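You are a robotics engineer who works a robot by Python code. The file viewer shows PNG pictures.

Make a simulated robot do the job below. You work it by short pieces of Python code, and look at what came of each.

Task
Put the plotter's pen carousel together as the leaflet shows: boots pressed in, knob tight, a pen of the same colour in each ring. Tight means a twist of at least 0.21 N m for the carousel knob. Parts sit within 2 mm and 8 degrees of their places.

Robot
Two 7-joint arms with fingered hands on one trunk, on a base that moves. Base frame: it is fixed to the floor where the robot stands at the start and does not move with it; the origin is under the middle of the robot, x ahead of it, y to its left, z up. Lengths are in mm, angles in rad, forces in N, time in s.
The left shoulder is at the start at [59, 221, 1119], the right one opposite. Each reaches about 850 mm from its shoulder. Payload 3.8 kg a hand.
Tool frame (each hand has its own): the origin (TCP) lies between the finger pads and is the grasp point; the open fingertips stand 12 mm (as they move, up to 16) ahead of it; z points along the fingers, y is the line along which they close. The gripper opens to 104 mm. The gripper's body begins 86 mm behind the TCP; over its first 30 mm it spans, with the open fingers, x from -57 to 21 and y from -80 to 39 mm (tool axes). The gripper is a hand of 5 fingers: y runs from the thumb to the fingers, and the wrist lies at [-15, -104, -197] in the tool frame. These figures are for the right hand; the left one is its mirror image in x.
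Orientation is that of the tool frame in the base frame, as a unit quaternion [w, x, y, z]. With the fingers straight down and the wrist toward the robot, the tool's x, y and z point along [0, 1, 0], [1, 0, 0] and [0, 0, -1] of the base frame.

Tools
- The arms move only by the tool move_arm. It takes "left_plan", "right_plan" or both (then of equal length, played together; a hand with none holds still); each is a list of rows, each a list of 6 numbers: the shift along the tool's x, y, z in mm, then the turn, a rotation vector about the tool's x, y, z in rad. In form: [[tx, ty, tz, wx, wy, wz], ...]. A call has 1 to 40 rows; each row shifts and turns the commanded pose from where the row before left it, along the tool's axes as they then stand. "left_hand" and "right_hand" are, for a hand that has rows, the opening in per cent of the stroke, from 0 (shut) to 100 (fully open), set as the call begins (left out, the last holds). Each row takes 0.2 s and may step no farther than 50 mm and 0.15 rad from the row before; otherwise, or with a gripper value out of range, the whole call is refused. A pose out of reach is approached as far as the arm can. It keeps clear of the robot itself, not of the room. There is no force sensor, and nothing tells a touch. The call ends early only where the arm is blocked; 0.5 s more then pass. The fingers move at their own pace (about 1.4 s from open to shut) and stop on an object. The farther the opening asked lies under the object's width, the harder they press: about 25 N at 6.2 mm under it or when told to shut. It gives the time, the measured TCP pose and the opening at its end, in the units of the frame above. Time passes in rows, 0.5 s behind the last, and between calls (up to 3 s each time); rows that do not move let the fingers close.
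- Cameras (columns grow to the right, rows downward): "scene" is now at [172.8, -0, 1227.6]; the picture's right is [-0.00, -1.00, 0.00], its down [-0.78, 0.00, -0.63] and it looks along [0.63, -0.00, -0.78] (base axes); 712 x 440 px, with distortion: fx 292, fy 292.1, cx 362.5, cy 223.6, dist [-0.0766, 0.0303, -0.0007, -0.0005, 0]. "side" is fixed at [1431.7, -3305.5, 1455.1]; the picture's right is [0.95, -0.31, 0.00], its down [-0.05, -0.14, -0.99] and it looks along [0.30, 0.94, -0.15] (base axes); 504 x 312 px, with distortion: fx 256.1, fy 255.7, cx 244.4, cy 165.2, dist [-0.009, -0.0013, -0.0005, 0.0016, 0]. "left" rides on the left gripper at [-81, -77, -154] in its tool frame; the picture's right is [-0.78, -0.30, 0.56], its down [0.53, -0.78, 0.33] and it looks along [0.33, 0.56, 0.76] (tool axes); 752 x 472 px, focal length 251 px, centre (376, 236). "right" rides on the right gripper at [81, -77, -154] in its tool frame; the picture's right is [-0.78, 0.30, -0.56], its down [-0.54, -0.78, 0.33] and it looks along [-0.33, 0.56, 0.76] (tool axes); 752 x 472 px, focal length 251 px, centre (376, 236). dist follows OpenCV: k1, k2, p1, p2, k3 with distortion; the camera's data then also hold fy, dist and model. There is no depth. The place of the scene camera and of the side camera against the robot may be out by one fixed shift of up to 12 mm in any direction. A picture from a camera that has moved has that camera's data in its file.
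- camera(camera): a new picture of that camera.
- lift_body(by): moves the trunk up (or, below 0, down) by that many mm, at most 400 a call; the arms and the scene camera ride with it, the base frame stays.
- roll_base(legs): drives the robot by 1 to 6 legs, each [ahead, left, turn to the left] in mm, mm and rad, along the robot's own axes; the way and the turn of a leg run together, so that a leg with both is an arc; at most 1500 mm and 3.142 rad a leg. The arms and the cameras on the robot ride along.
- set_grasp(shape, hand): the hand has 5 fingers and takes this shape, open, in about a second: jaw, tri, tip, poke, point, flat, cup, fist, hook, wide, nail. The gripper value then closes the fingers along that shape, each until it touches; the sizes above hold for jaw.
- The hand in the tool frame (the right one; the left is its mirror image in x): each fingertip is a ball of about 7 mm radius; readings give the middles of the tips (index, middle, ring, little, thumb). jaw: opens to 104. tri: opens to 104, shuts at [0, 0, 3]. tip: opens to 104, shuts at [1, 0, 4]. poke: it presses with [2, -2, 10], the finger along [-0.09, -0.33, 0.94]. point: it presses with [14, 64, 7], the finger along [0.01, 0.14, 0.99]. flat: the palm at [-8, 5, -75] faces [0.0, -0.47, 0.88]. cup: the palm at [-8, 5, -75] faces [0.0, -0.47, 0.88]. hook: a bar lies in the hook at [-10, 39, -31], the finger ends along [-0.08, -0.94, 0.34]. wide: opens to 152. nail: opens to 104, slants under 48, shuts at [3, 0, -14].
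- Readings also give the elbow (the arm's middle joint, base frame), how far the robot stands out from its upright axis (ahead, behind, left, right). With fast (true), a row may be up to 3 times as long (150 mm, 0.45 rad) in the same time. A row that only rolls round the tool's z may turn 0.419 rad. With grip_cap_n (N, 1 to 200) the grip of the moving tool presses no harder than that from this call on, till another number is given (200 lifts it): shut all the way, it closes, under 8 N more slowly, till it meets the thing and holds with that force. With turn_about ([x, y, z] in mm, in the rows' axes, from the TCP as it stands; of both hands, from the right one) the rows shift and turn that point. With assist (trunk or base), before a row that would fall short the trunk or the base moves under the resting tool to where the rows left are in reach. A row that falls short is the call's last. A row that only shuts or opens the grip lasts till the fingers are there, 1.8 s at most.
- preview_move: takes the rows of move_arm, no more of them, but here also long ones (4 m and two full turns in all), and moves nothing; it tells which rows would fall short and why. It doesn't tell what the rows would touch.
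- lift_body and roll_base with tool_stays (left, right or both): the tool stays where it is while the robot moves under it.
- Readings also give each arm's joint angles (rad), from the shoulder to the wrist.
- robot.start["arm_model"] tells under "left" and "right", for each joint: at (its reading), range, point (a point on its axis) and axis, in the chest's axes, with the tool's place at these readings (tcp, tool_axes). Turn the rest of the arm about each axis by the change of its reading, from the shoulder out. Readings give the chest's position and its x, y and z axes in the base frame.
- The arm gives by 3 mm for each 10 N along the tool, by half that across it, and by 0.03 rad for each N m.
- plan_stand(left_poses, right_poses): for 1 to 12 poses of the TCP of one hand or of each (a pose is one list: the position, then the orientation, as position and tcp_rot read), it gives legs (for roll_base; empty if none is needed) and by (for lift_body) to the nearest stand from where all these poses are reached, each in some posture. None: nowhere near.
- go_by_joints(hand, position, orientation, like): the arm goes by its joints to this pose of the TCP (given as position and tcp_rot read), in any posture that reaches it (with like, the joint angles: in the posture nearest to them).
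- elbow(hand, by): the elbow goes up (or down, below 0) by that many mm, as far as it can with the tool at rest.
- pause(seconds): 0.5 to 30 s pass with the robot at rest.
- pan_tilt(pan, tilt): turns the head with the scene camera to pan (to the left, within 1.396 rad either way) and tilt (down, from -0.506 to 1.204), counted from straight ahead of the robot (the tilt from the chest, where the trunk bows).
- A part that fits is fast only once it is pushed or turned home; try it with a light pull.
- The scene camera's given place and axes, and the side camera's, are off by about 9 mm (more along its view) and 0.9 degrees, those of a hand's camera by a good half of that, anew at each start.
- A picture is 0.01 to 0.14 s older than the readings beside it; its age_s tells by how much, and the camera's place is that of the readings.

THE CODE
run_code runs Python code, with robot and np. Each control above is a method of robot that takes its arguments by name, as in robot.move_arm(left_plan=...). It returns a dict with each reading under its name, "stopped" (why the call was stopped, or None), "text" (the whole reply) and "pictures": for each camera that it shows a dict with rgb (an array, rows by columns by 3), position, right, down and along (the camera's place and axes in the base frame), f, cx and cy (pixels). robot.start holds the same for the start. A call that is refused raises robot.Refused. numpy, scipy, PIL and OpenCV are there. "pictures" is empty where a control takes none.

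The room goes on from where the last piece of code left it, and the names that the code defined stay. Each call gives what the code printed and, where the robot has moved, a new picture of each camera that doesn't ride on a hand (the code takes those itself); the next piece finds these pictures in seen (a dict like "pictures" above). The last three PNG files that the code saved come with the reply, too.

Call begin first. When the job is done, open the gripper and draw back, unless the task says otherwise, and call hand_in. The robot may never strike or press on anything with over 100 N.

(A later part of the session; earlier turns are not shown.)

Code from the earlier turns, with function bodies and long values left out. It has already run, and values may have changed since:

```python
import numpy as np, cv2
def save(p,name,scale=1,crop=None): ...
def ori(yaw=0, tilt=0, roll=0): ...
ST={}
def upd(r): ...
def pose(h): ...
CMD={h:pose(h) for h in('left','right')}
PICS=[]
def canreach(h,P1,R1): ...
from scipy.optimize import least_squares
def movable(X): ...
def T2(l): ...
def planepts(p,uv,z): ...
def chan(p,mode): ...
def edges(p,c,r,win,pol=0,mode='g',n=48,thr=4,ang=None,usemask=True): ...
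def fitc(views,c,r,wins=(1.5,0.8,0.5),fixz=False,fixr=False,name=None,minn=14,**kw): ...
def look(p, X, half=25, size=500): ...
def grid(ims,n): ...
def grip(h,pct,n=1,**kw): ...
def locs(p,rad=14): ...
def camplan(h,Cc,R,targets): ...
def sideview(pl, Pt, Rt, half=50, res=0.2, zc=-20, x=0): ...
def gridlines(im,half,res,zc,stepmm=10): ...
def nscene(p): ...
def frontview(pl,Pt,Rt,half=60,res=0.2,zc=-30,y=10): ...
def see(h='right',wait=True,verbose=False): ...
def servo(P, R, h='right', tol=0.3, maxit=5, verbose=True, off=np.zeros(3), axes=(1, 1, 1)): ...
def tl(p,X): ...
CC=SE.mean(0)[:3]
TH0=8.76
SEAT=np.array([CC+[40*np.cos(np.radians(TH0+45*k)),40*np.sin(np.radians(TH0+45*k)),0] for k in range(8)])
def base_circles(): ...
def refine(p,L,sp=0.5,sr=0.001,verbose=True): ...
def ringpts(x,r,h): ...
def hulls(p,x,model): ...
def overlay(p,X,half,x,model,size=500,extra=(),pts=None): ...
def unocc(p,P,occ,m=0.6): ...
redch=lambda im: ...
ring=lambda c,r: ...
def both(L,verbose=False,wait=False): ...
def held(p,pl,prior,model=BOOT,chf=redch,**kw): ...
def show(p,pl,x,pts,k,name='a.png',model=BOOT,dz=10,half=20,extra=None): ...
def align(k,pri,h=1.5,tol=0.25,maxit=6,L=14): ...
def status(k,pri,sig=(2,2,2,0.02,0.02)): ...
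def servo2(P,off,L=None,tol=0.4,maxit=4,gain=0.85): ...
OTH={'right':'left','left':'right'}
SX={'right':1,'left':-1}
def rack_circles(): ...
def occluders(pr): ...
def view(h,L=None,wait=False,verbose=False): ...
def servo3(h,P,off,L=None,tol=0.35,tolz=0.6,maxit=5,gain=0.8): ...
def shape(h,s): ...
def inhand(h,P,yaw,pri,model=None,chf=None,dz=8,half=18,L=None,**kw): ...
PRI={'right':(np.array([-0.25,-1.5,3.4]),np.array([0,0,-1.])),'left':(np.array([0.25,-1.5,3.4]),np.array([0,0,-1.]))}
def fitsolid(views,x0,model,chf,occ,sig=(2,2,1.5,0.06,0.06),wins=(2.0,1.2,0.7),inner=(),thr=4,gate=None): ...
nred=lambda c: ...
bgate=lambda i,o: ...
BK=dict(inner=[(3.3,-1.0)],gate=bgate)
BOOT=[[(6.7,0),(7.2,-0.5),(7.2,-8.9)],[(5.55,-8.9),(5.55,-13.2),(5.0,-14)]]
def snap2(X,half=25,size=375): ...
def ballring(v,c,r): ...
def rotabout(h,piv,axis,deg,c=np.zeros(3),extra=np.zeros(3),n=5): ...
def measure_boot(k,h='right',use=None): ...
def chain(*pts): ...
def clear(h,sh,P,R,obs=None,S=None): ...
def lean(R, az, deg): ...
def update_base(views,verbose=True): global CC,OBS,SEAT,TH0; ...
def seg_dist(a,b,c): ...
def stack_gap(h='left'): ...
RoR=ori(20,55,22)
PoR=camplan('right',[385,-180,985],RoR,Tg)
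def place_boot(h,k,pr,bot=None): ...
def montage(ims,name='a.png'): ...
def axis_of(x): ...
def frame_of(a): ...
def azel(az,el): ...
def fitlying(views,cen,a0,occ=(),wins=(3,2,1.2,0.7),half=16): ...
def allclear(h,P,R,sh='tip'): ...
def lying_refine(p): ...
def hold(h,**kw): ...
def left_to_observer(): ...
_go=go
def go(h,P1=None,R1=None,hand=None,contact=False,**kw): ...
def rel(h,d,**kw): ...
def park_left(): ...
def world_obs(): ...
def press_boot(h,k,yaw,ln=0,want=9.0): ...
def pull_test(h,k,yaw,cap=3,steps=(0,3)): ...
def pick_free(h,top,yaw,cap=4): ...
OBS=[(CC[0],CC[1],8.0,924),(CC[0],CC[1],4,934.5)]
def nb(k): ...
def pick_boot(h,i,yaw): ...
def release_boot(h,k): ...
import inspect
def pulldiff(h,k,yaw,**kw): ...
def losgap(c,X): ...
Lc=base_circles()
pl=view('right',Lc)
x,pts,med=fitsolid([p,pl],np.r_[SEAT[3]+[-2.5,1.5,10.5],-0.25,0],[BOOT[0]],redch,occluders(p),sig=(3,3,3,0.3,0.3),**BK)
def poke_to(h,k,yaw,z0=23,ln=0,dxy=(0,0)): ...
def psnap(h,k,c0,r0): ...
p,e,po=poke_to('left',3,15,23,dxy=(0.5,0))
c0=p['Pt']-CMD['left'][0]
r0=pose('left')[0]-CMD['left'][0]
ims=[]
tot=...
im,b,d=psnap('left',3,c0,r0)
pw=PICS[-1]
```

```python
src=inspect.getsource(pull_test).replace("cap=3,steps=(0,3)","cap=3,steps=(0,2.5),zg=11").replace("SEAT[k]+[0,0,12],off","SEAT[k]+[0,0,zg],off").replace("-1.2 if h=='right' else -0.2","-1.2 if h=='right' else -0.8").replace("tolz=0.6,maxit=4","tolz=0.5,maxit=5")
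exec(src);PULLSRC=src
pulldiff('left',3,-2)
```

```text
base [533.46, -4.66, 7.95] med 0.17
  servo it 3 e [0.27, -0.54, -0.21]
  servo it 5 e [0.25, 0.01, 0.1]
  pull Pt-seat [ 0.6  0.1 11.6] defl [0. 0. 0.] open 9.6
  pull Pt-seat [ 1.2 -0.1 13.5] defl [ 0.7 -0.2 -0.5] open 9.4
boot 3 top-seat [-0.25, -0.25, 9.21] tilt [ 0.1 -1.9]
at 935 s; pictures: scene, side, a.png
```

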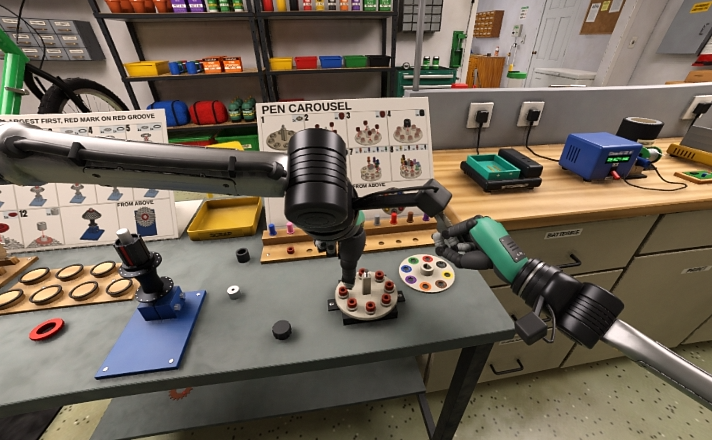

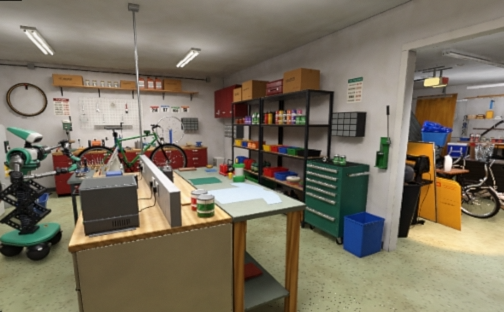

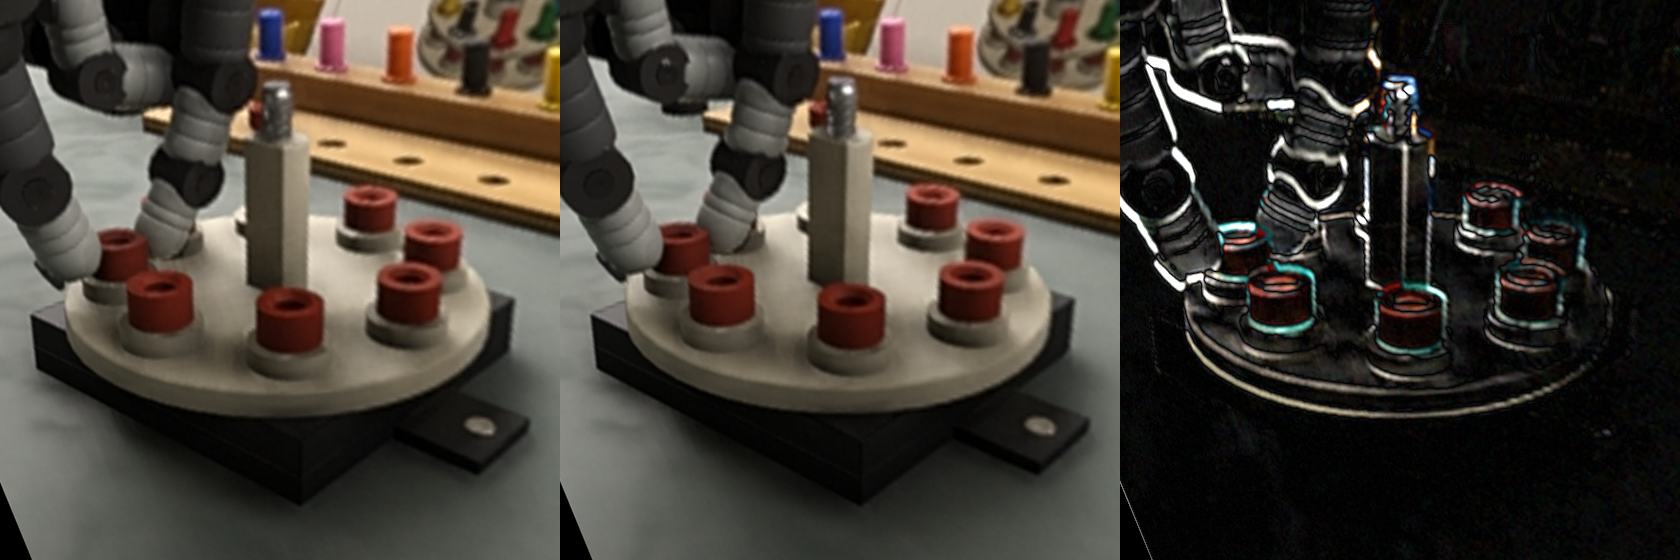

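```python
rel('left',[0,0,25],quiet=True)
ims=pick_boot('left',0,48);save(grid(ims,3),'b.png')
print(PICS[-1]['cam'],[(y,clear('left','tip',SEAT[1]+[0,0,12],ori(y,0))) for y in(5,12,19,25)])
pr_=view('right');print(pr_['position'],losgap(pr_['position'],SEAT[1]),losgap(pr_['position'],np.array([545,60,925])))
```

```text
servo it 1 e [-0.04, -0.02, -0.64]
  boot seen at [0.0, 0.02] 3.25
  servo it 1 e [-0.12, -0.13, 0.33]
  closed 8.1 [-0.8, 10.8, 4.1] [-0.2, -13.7, 3.0]
left [(5, np.float64(10.8)), (12, np.float64(7.1)), (19, np.float64(3.5)), (25, np.float64(0.4))]
[ 383.9 -178.4  985.4] -2.1750044734953065 -26.633435576338115
at 946 s; pictures: scene, side, b.png
```

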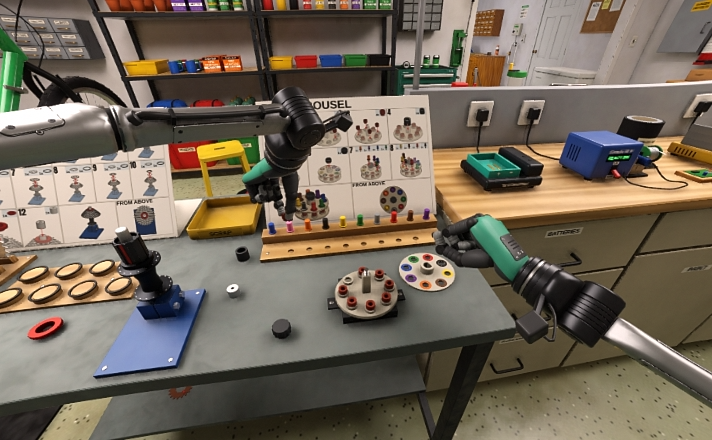

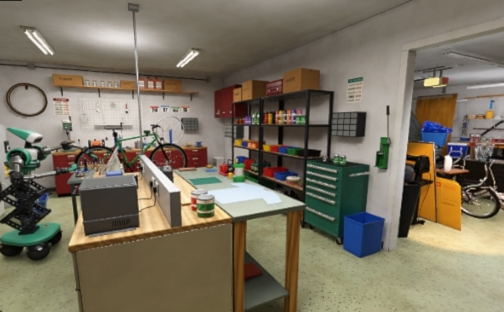

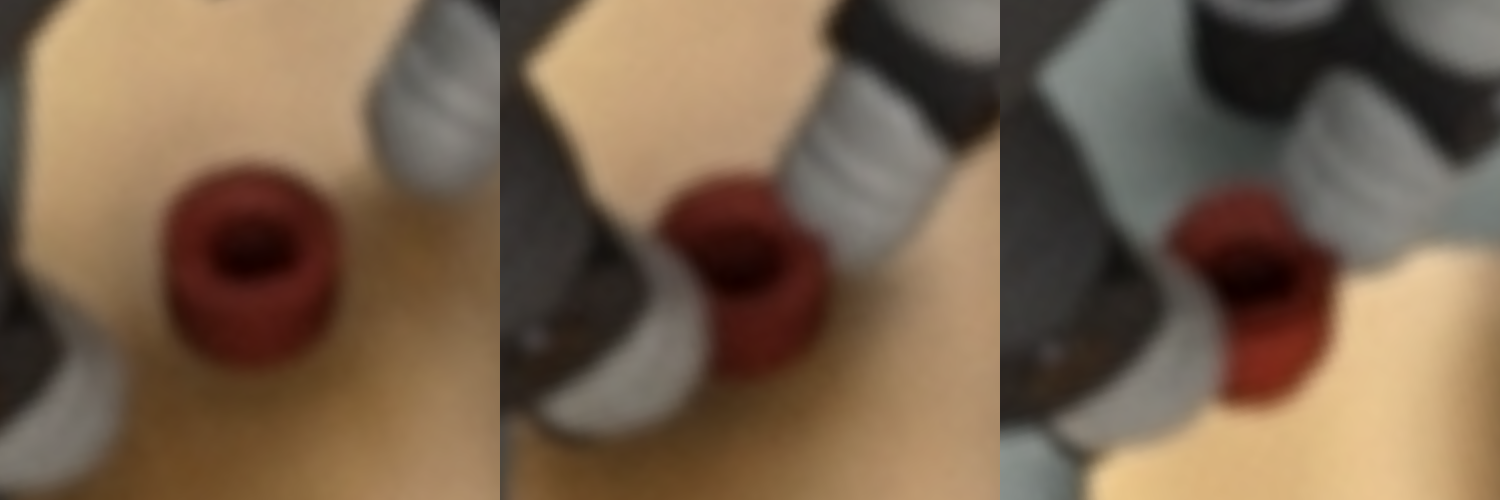

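```python
Pm=np.array([548,62,926.]);print(clear('left','tip',Pm,ori(18,0)))
pr,ims=inhand('left',Pm,18,PRI['left'],**BK);save(grid(ims,2),'a.png');print(pr, pr[0]-14*pr[1])
```

```text
44.7
  inhand top [-1.24, -1.46, 2.35] axis deg [-2.1, 0.3]
(array([-1.2, -1.5,  2.4]), array([-0.,  0., -1.])) [-0.7 -1.5 16.3]
at 949 s; pictures: scene, side, a.png
```

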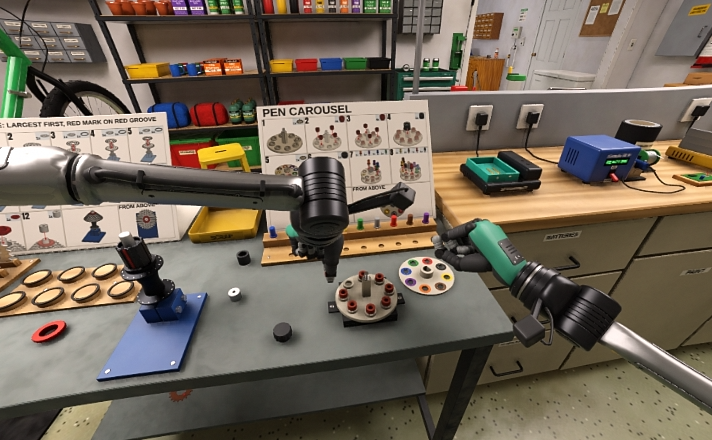

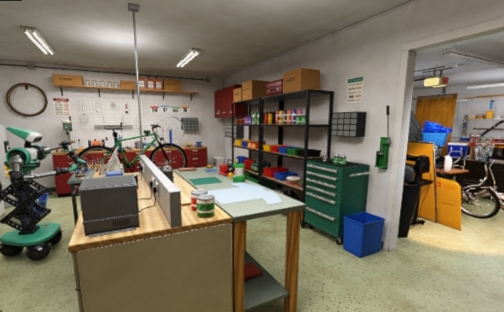

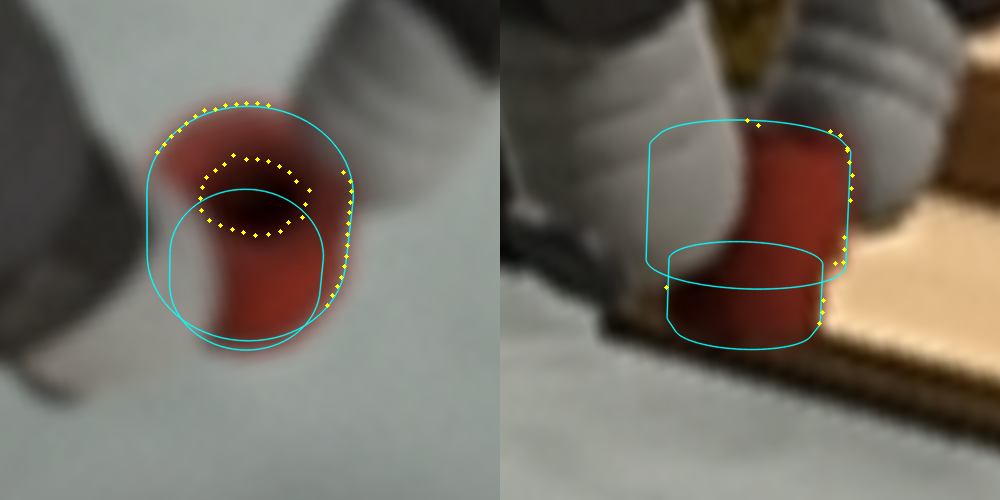

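```python
R=CMD['left'][1];bot=pr[0]-14*pr[1]
go('left',SEAT[1]+[0,0,22]-R@bot,quiet=True,step=14)
go('left',SEAT[1]+[0,0,12]-R@bot,quiet=True,step=8)
ims,b,d=place_boot('left',1,pr,bot);montage(ims)
```

```text
base [533.51, -4.97, 8.69] med 0.16
  servo it 2 e [-0.13, -0.27, -0.26]
  bot-seat [0.1 0.3 2.2] defl [ 0.  0. -0.] open 6.6
  bot-seat [ 0.   0.5 -2.1] defl [-0.1  0.4 -0.1] open 6.6
  bot-seat [ 0.2 -0.3 -4. ] defl [ 0.2 -0.2 -0.2] open 6.5
at 954 s; pictures: scene, side, a.png
```

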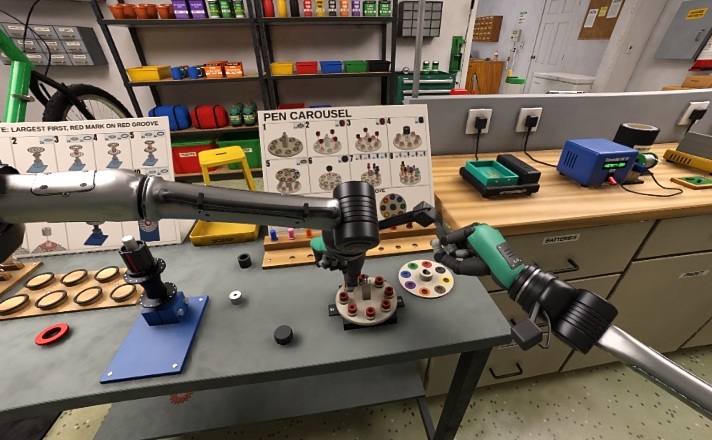

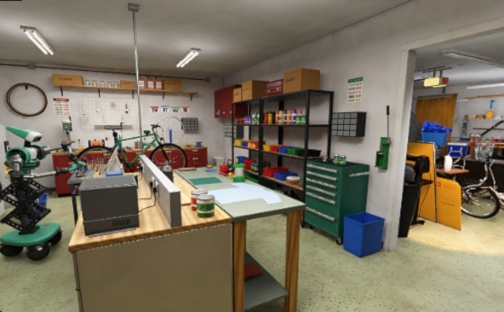

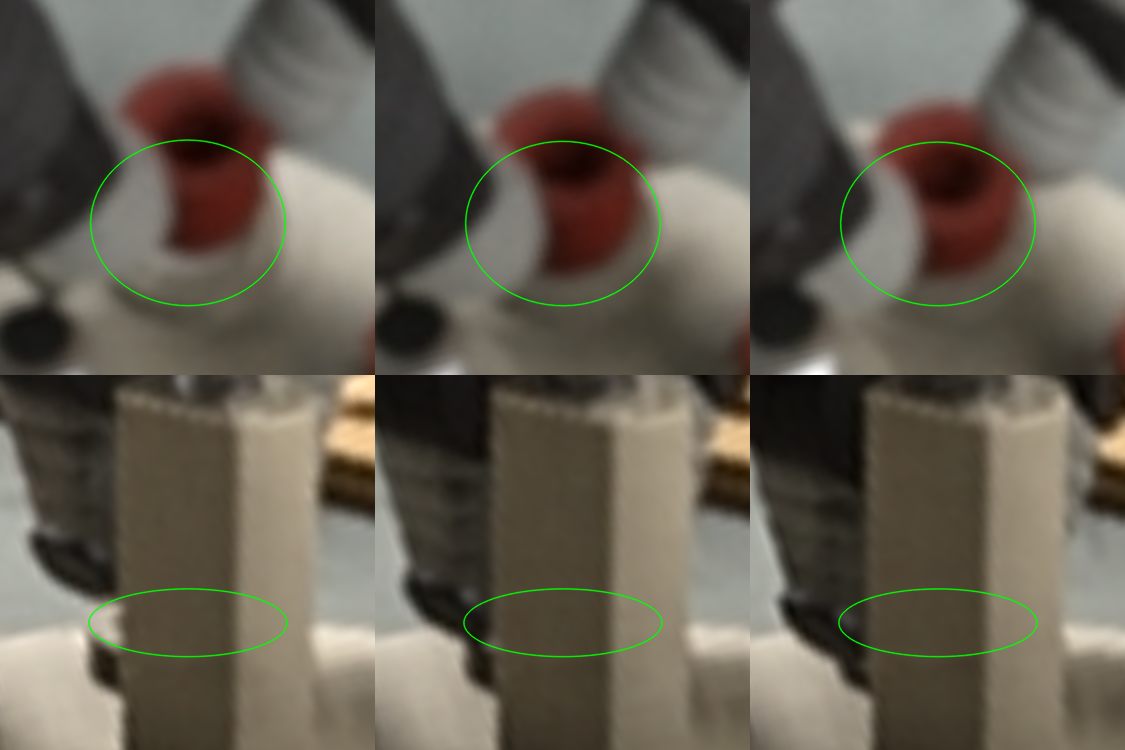

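```python
ims=release_boot('left',1)
update_base([view('right'),view('left')])
def press2(h,k,yaw,ln=0,want=14):
    p,e,po=poke_to(h,k,yaw,20.5,ln,dxy=(0.3,0))
    assert np.linalg.norm(np.array(ST[h+'_fingertips'][0])-po)<2.5 and np.abs(e[:2]).max()<1
    c0=p['Pt']-CMD[h][0];r0=pose(h)[0]-CMD[h][0];dz=14.3-(20.5-e[2]);tot=0
    for i in range(7):
        rel(h,[0,0,dz],n=3,quiet=True) if tot>-12 else _go(h,CMD[h][0]+[0,0,dz],None,n=3,quiet=True)
        tot+=dz;im,b,d=psnap(h,k,c0,r0)
        if np.linalg.norm(b[:2])>3.2 or b[2]<12.5: print('  !! off');break
        if d[2]>want-0.8: break
        dz=-min(3.8,want-d[2]+0.2)
    upd(robot.pause(seconds=1.0))
    _go(h,CMD[h][0]+[0,0,-tot+3],None,n=7,quiet=True);rel(h,[0,0,50],quiet=True)
    return im
im=press2('left',1,-25);ims=measure_boot(1,'left');montage([im,ims])
```

```text
boot 1 top-seat [0.38, 0.55, 8.17] tilt [-0.5 -2.5]
  base [533.82, -5.07, 26164.99] med 0.15
  poke tip [-1.8  0.3  3.7]
  servo it 1 e [-0.33, -0.28, -0.38]
  ball-seat [ 0.9 -0.7 14.7] defl [-0.5 -0.9  0.6] read [-0.7  0.7 -0. ] tip [-1.8, 0.3, 3.7]
  ball-seat [-0.5 -0.9 13.9] defl [ 0.7 -1.   2. ] read [ 1.3  0.6 -0. ] tip [-3.0, -2.1, 2.1]
  ball-seat [ 4.  -2.   6.3] defl [ 1.1 -0.8  0.3] read [ 1.5  0.7 -1.1] tip [-2.5, 2.2, 4.2]
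  !! off
boot 1 top-seat [-0.68, 0.33, 7.54] tilt [ 0.1 -0.8]
at 972 s; pictures: scene, side, a.png
```

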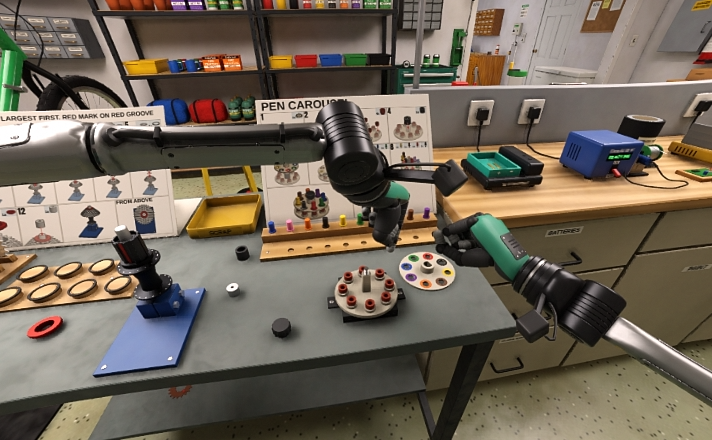

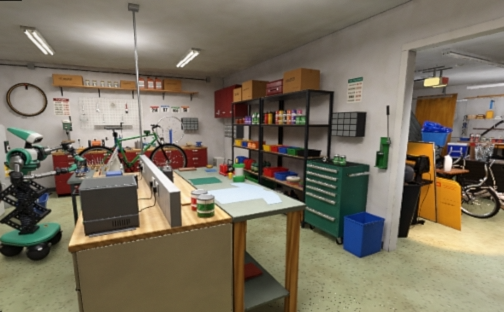

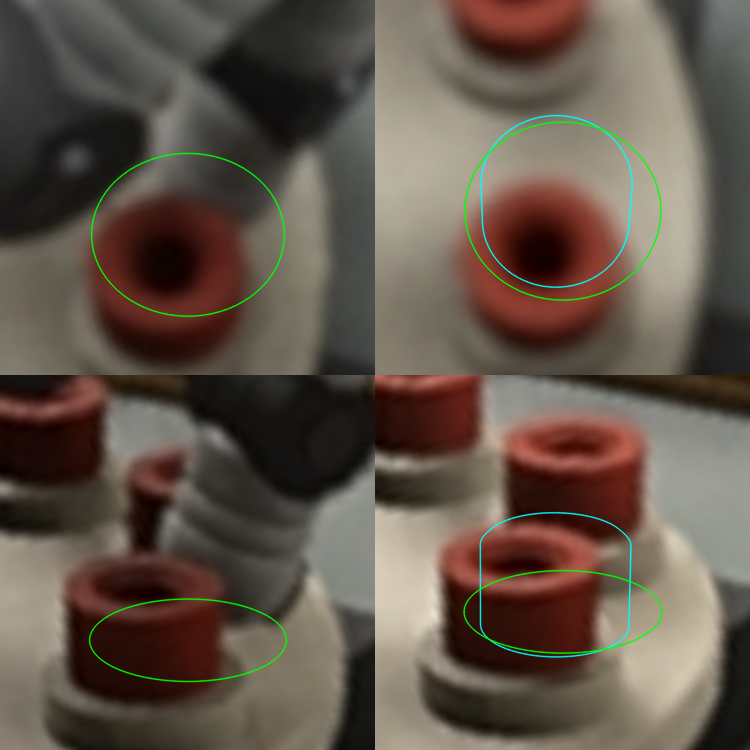

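```python
seats=lambda x:np.array([[x[0]+40*np.cos(np.radians(x[2]+45*k)),x[1]+40*np.sin(np.radians(x[2]+45*k)),887.5] for k in range(8)])
TH0=8.6;CC=np.array([533.5,-4.9,887.5]);SEAT=seats([CC[0],CC[1],TH0])
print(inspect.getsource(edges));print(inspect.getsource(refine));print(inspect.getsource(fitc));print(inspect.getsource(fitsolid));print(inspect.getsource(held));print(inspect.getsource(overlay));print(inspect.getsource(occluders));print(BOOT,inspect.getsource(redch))
p=view('left',base_circles(),wait=True);pl=view('right',base_circles())
save(grid([overlay(v,[*CC[:2],890],65,None,None,700,[ring(SEAT[j]+[0,0,9.2],7.2) for j in range(8)]+[ring(np.r_[CC[:2],882.2],54)]) for v in(p,pl)],2),'a.png')
```

```text
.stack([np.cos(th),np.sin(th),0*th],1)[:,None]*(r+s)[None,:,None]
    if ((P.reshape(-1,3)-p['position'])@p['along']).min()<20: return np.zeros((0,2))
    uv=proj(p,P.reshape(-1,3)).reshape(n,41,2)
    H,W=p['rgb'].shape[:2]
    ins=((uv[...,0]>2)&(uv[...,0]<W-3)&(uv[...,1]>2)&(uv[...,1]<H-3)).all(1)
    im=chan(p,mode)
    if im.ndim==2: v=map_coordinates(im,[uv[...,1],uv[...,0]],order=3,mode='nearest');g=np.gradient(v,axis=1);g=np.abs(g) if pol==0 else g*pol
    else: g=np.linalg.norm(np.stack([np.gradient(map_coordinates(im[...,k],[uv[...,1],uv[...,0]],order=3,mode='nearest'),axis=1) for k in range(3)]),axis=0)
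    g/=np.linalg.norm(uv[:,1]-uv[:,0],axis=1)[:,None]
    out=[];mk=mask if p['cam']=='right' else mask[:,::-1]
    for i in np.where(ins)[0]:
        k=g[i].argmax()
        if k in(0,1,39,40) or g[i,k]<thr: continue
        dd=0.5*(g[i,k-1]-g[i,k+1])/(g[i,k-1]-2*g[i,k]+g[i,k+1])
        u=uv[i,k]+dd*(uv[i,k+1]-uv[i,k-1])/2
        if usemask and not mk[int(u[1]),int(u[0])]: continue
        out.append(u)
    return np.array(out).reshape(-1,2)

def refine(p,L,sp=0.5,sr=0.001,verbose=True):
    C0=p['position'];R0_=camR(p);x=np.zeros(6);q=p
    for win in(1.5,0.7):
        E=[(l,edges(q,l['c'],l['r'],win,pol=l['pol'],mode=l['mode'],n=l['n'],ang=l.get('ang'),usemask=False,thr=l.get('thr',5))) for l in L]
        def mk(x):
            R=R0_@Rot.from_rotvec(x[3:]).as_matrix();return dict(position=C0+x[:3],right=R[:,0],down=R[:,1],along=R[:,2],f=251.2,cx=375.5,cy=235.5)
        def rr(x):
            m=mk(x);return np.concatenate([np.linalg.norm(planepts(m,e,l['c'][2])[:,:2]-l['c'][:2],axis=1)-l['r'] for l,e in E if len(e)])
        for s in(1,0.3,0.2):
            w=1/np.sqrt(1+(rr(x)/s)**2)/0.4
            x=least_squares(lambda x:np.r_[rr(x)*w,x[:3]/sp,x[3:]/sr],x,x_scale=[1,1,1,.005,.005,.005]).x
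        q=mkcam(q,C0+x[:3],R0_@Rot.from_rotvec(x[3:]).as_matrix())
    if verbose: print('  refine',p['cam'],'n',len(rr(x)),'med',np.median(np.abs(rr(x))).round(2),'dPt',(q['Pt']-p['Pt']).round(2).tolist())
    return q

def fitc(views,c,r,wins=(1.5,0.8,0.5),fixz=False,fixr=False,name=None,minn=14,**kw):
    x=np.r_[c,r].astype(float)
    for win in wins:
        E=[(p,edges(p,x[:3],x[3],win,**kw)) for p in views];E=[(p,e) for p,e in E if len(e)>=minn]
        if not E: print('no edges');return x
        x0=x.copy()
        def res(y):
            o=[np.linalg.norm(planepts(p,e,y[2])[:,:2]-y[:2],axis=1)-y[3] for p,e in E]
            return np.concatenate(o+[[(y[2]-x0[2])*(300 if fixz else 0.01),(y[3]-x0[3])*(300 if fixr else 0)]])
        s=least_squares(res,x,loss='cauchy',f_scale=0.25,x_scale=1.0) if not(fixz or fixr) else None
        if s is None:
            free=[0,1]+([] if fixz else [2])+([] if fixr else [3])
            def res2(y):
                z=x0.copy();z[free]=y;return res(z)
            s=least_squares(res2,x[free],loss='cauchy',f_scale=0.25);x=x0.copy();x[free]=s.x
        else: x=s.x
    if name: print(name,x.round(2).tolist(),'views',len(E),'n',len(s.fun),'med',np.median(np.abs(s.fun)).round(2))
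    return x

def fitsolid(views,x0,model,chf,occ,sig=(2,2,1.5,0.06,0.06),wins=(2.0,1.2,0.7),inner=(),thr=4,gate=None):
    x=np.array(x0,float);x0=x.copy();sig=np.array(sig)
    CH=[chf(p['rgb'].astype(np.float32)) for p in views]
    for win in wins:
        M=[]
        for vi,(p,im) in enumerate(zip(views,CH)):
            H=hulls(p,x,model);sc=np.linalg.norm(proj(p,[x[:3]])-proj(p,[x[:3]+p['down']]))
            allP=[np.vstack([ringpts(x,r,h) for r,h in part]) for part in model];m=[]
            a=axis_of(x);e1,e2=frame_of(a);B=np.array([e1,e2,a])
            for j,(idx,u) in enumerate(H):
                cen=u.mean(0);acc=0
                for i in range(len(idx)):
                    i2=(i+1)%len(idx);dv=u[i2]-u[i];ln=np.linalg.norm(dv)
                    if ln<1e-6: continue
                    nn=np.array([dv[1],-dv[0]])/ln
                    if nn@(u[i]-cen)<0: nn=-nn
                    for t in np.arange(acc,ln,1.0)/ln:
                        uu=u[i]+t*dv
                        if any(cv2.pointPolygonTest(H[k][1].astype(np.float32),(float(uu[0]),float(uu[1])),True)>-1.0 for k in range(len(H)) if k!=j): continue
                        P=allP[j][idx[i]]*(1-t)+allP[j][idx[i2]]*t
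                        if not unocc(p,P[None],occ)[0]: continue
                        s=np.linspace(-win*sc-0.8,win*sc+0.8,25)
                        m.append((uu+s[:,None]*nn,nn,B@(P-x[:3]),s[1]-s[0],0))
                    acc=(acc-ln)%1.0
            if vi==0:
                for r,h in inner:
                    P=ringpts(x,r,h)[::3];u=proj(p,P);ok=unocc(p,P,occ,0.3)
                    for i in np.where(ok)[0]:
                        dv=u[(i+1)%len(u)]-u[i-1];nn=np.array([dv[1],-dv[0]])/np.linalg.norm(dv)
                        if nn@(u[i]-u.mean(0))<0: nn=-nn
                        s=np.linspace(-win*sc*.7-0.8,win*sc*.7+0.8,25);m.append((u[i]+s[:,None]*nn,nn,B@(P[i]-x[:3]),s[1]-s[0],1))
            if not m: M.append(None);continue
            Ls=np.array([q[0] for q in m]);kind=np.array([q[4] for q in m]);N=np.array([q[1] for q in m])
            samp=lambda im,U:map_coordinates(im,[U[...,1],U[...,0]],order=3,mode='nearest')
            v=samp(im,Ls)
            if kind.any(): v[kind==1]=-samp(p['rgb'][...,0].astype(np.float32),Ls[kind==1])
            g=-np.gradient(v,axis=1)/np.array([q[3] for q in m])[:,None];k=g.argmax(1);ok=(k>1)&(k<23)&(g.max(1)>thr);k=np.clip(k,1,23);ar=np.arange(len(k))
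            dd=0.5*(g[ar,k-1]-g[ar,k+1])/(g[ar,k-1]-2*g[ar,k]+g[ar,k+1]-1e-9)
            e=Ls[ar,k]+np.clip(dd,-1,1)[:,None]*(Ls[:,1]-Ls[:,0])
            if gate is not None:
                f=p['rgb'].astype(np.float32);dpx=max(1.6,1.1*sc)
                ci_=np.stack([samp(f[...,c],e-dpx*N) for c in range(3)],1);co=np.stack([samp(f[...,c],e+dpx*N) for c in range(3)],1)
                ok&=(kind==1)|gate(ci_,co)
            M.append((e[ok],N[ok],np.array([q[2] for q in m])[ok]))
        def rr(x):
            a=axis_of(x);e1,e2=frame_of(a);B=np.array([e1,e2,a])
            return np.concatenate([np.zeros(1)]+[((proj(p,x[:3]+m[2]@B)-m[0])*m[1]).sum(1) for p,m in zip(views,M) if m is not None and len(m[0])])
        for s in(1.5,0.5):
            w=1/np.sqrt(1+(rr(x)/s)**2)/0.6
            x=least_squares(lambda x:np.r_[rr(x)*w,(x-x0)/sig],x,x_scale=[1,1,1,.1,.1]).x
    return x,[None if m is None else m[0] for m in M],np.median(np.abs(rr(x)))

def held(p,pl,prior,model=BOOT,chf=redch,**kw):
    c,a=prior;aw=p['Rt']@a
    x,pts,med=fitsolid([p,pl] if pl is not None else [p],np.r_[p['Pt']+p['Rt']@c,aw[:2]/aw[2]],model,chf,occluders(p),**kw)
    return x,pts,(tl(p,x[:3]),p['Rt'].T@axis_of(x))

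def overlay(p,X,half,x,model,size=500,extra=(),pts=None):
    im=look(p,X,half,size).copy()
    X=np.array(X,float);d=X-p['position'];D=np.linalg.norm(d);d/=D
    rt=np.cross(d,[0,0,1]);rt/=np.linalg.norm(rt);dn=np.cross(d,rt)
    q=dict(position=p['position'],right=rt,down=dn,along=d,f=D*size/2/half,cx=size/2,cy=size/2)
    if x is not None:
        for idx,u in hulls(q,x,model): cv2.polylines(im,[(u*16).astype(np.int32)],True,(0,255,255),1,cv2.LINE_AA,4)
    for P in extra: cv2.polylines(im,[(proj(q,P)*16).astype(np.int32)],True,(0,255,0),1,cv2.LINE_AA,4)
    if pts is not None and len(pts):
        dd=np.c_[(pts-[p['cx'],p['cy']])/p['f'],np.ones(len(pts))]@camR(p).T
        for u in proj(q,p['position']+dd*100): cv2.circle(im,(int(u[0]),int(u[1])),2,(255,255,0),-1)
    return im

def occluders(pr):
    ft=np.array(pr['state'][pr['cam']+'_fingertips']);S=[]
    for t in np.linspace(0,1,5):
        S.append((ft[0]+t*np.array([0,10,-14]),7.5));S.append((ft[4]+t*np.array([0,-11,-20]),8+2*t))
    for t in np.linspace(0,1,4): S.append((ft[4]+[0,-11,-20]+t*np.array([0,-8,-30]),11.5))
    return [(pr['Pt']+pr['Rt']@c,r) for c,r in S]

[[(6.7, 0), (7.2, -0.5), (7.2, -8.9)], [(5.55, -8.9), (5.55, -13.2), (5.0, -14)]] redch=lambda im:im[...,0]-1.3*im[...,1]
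at 972 s; pictures: scene, side, a.png
```

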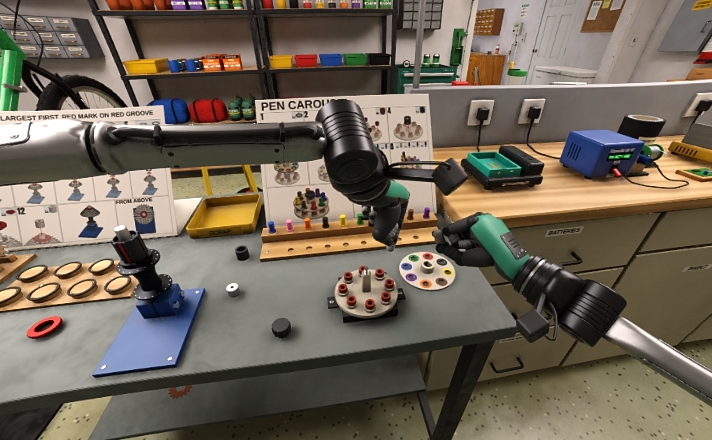

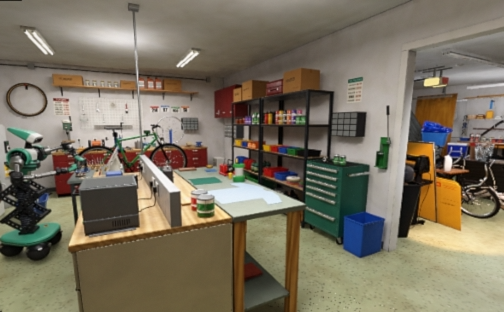

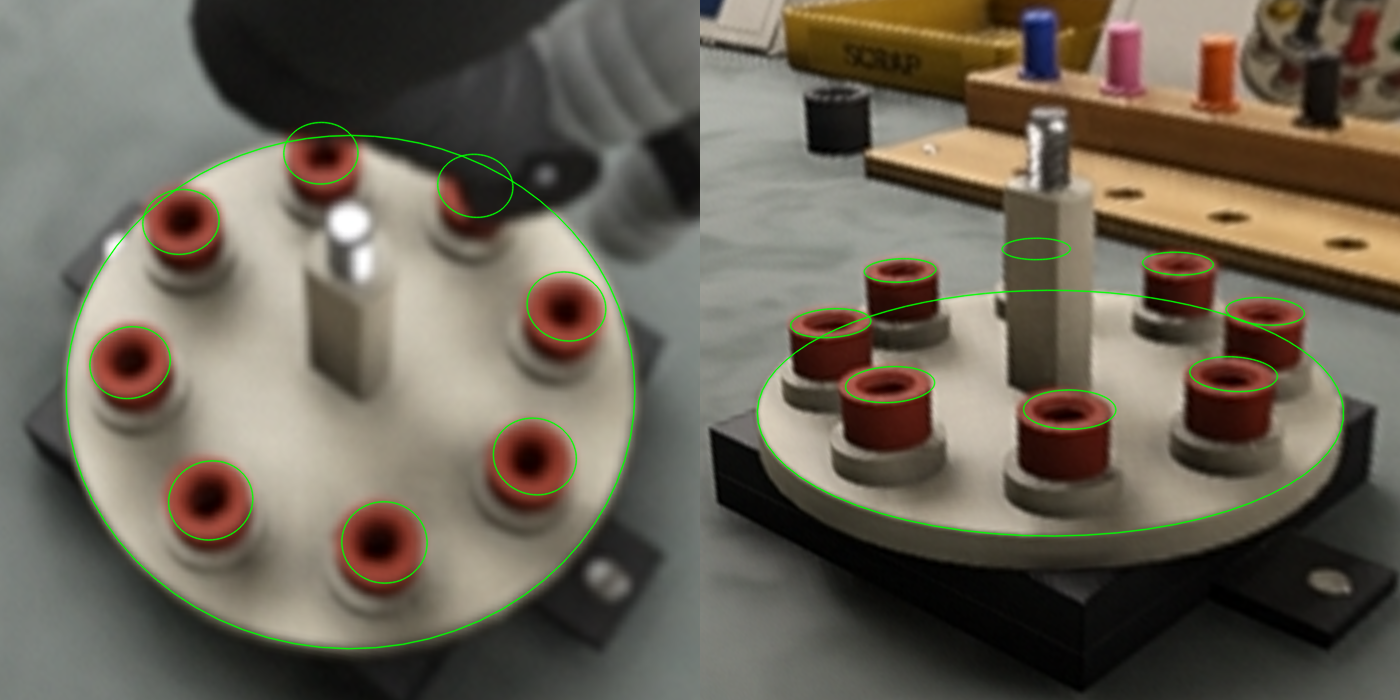

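```python
ZH=895.8
def update_base(views,verbose=True):
    global TH0,SEAT,CC,OBS
    x=np.array([CC[0],CC[1],TH0]);x0=x.copy()
    for win in(1.5,0.7):
        S=seats(x);E=[]
        for vi,p in enumerate(views):
            d=p['position']-CC
            if d[2]/np.linalg.norm(d)>0.7:
                for k in range(8):
                    e=edges(p,[*S[k,:2],ZH],3.3,win,pol=1,mode='r',n=20,usemask=False,thr=5)
                    if len(e)>14: E.append((vi,k,planepts(p,e,ZH)[:,:2]))
            e=edges(p,[x[0],x[1],882.2],54,win,pol=-1,n=96,usemask=False,thr=5)
            if len(e)>12: E.append((vi,8,planepts(p,e,882.2)[:,:2]))
        def rr(y):
            S=seats(y[:3]);o=y[4:].reshape(-1,2)
            return np.concatenate([np.linalg.norm(P+o[vi]-(S[k,:2] if k<8 else y[:2]),axis=1)-(y[3] if k<8 else 54) for vi,k,P in E]+[y[4:]*0.3,[(y[2]-x0[2])*0.2,(y[3]-3.3)*0.3]])
        s=least_squares(rr,np.r_[x,3.3,np.zeros(2*len(views))],loss='cauchy',f_scale=0.25);x=s.x[:3]
    if verbose: print('  base',x.round(2).tolist(),'med',np.median(np.abs(s.fun)).round(2),'holes',sum(k<8 for _,k,_ in E),'r',s.x[3].round(2))
    assert np.linalg.norm(x[:2]-[533.5,-4.7])<2.5 and abs(x[2]-8.7)<3
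    TH0=x[2];CC=np.array([x[0],x[1],887.5]);SEAT=seats(x)
def base_circles():
    return [dict(c=np.r_[CC[:2],882.2],r=54,pol=-1,mode='g',n=96)]+[dict(c=np.r_[SEAT[k,:2],ZH],r=3.3,pol=1,mode='r',n=12) for k in range(8)]
update_base([view('left'),view('right')]);update_base([view('left')])
print(OBS)
rel('left',[0,0,15],quiet=True)
im=press2('left',1,-25);ims=measure_boot(1,'left');montage([im,ims])
```

```text
base [533.41, -4.33, 7.75] med 0.17 holes 7 r 3.28
  base [533.29, -4.61, 7.57] med 0.23 holes 7 r 3.27
[(np.float64(533.1940503810433), np.float64(-4.351885476741542), 8.0, 924), (np.float64(533.1940503810433), np.float64(-4.351885476741542), 4, 934.5)]
  poke tip [-2.8  1.2  3.4]
  servo it 3 e [0.09, -0.03, 0.78]
  ball-seat [ 1.6 -0.7 15.3] defl [ 0.4 -0.3  1.1] read [0.2 0.4 0.8] tip [-2.8, 1.2, 3.4]
  ball-seat [ 0.4  1.5 15.4] defl [ 0.7 -0.3  4.1] read [1.3 0.4 4.1] tip [-1.4, -1.0, 2.5]
  ball-seat [ 0.7  1.4 15.3] defl [ 1.1 -0.4  7.7] read [1.8 0.3 7.6] tip [-1.5, -1.1, 2.4]
  ball-seat [ 2.  -0.6 15.8] defl [ 2.8 -0.8 11.2] read [ 3.7  0.4 10.5] tip [-3.0, -0.9, 1.5]
  ball-seat [ 2.1 -0.5 15.8] defl [ 2.9 -0.8 14.2] read [ 3.7  0.5 13.2] tip [-3.0, -0.9, 1.5]
boot 1 top-seat [0.79, 0.5, 7.68] tilt [-2.4 -0.9]
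at 987 s; pictures: scene, side, a.png
```

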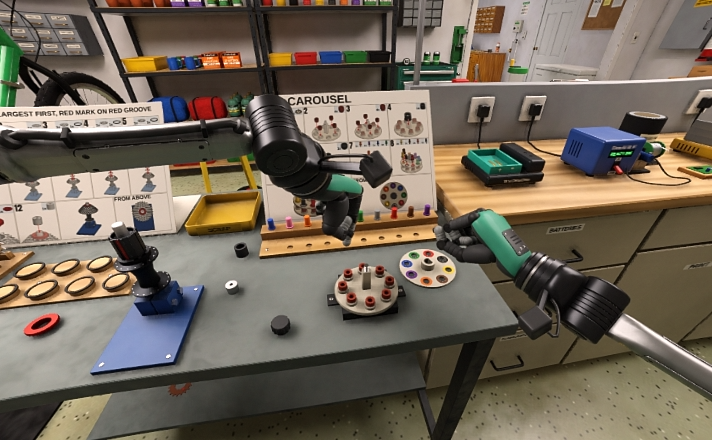

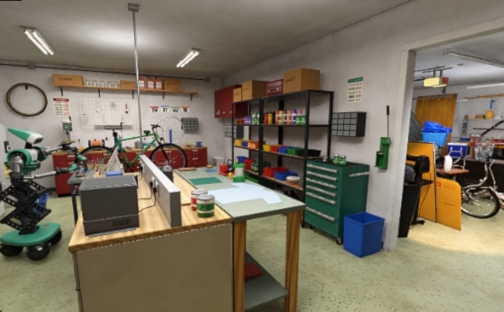

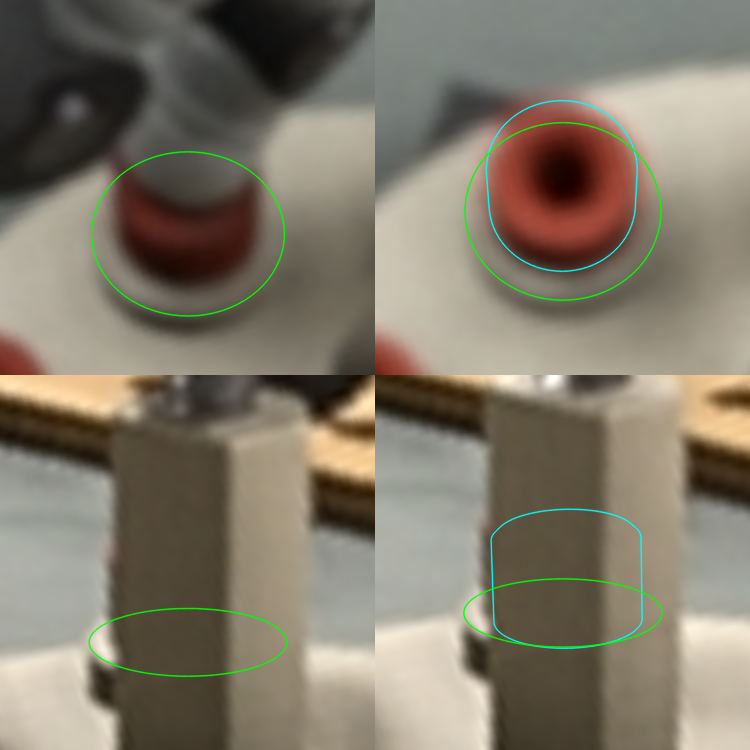

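```python
def pull2(h,k,yaw,cap=3,lift=3,zg=11,w=1.2,name='a.png'):
    if CMD[h][0][2]<945: rel(h,[0,0,960-CMD[h][0][2]],quiet=True)
    update_base([view(h),view(OTH[h])])
    hold(h,grip_cap_n=200);shape(h,'tip');R=ori(yaw,0);Lc=base_circles();off=np.array([0.6*SX[h],-1.2,0])
    assert clear(h,'tip',SEAT[k]+[0,0,12],R)>2
    assert canreach(h,SEAT[k]+[0,0,10],R)
    go(h,SEAT[k]+[0,0,72],R,hand=25,quiet=True)
    go(h,SEAT[k]+[0,0,26],R,step=16,quiet=True)
    p,e=servo3(h,SEAT[k]+[0,0,25],off,Lc,tol=0.6,tolz=1.5)
    rel(h,e+[0,0,-11],n=3,quiet=True)
    p,e=servo3(h,SEAT[k]+[0,0,zg],off,Lc,tol=0.45,tolz=0.55,maxit=4)
    grip(h,0,grip_cap_n=cap);upd(robot.pause(seconds=0.5))
    L=[view(OTH[h])]
    rel(h,[0,0,lift],n=5,quiet=True);L.append(view(OTH[h]))
    rows=[[0,w,0,0,0,0],[0,0,0,0,0,0],[0,-w,0,0,0,0],[0,-w,0,0,0,0],[0,0,0,0,0,0],[0,w,0,0,0,0],[w,0,0,0,0,0],[0,0,0,0,0,0],[-w,0,0,0,0,0],[-w,0,0,0,0,0],[0,0,0,0,0,0],[w,0,0,0,0,0]]
    r=upd(robot.move_arm(**{h+'_plan':rows}));assert not r['stopped']
    L.append(view(OTH[h]))
    rel(h,[0,0,-lift+0.3],n=4,quiet=True);grip(h,24)
    rel(h,[0,0,18],n=4,quiet=True);rel(h,[0,0,42],quiet=True)
    I=[look(v,[*CC[:2],888],66,420) for v in L];df=lambda a,b:np.clip(np.abs(a.astype(int)-b)*3,0,255).astype(np.uint8)
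    save(grid([I[0],I[2],df(I[0],I[1]),df(I[0],I[2])],4),name)
    measure_boot(k,h)
pull2('left',1,18)
```

```text
base [533.38, -4.46, 7.76] med 0.19 holes 8 r 3.24
  servo it 2 e [0.21, 0.17, -0.52]
  servo it 1 e [-0.29, 0.24, -0.34]
boot 1 top-seat [-0.3, 0.96, 8.73] tilt [-0.2 -2.6]
at 1006 s; pictures: scene, side, a.png
```

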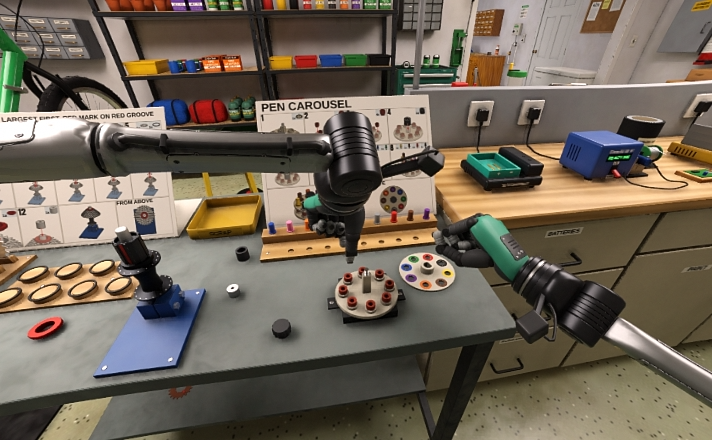

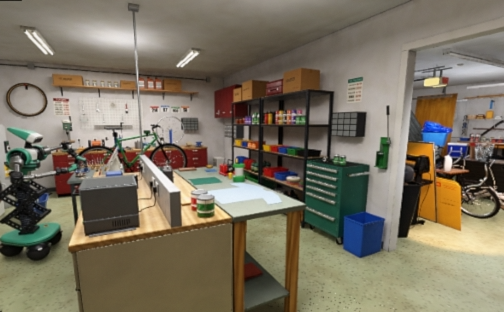

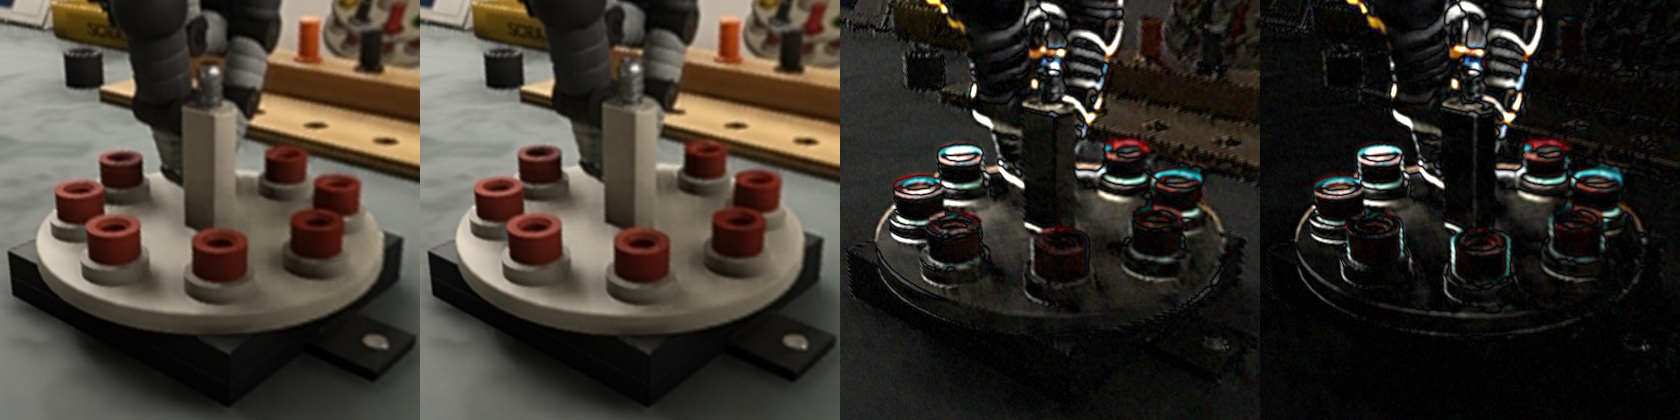

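```python
for k in(0,2,3,4,5,6,7):
    rad=(TH0+45*k+90)%180-90;o=[]
    for y in sorted({(rad+s*35+90)%180-90 for s in(1,-1)}):
        o.append((round(y),float(clear('left','tip',SEAT[k]+[0,0,12],ori(y,0))),float(clear('right','tip',SEAT[k]+[0,0,12],ori(y,0)))))
    print(k,o)
pull2('left',3,-2,name='a.png')
```

```text
0 [(-27, 4.4, 4.4), (43, 4.6, 4.6)]
2 [(-47, 5.7, -4.1), (63, 4.2, 4.2)]
3 [(-72, -3.9, 5.5), (-2, 5.6, -4.0)]
4 [(-27, -4.1, 5.7), (43, 5.5, -3.9)]
5 [(18, -4.1, 5.8), (88, 5.5, -3.8)]
6 [(-47, 4.3, 4.3), (63, -4.1, 5.9)]
7 [(-72, 4.5, 4.5), (-2, 4.5, 4.5)]
  base [533.29, -4.83, 8.75] med 0.18 holes 8 r 3.4
  servo it 2 e [-0.31, -0.16, 0.15]
  servo it 1 e [-0.43, -0.42, -0.12]
boot 3 top-seat [-0.17, -0.13, 9.17] tilt [ 0.2 -2. ]
at 1023 s; pictures: scene, side, a.png
```

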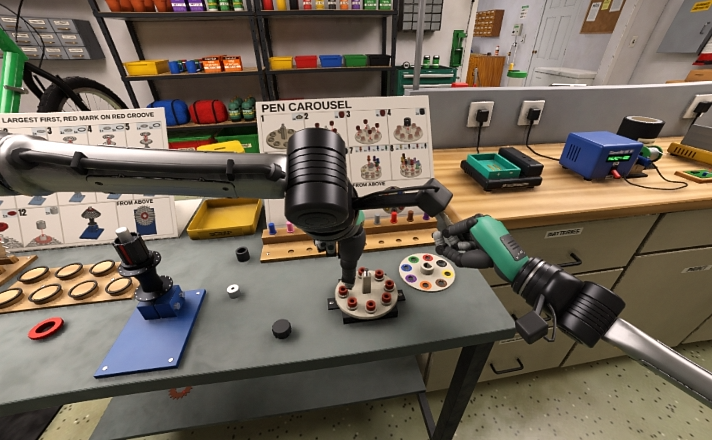

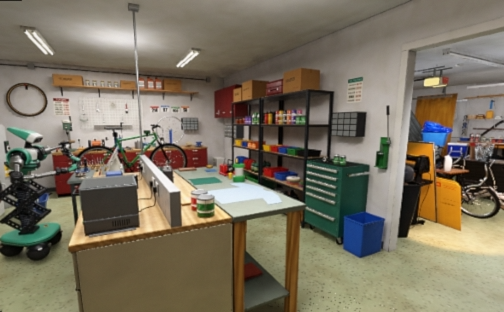

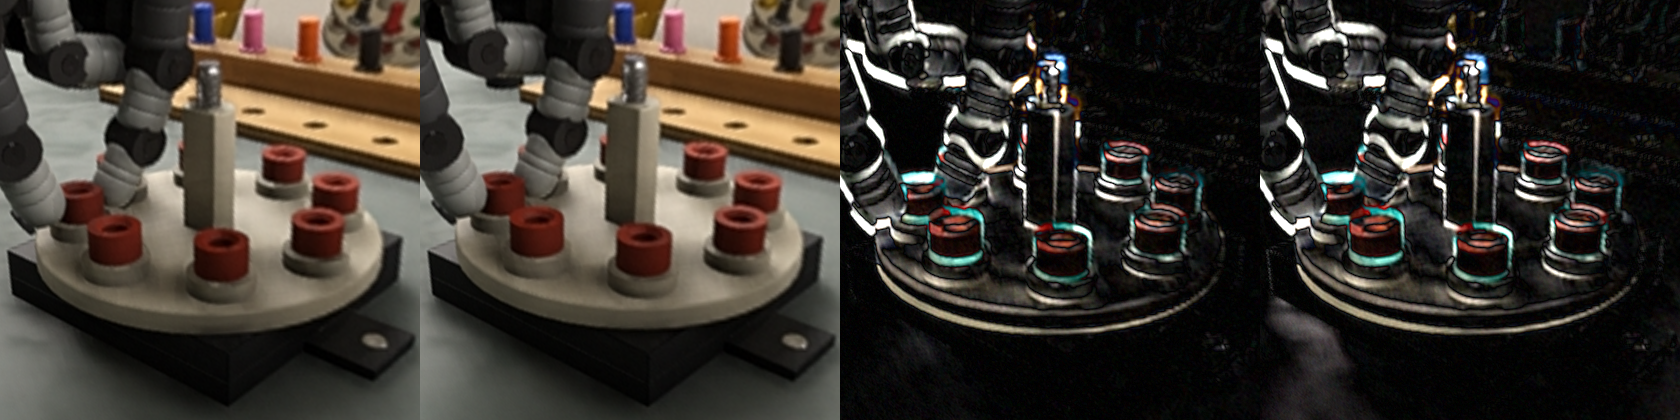

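```python
go('right',PoR+[0,-55,0],RoR,step=20,quiet=True)
pull2('left',4,43,name='a.png');pull2('left',0,43,name='b.png');pull2('left',2,63,name='c.png')
```

```text
base [533.58, -4.37, 9.5] med 0.2 holes 8 r 3.11
  servo it 1 e [-0.49, 0.43, 0.65]
  servo it 3 e [0.44, 0.07, 0.2]
boot 4 top-seat [0.08, 0.36, 9.15] tilt [ 1.  -1.7]
  base [533.85, -4.25, 9.54] med 0.2 holes 8 r 3.44
  servo it 2 e [-0.22, 0.16, -0.22]
  servo it 4 e [-0.11, 0.56, 0.6]
boot 0 top-seat [-0.18, -0.1, 9.42] tilt [ 0.6 -2.3]
  base [533.7, -3.94, 9.16] med 0.18 holes 6 r 3.38
  servo it 1 e [0.4, -0.22, -0.6]
loc: few matches 8
  servo it 1 e [0.43, 0.18, -0.14]
boot 2 top-seat [0.73, 0.53, 8.92] tilt [ 1.6 -0.3]
at 1075 s; pictures: scene, side, a.png, b.png, c.png
```

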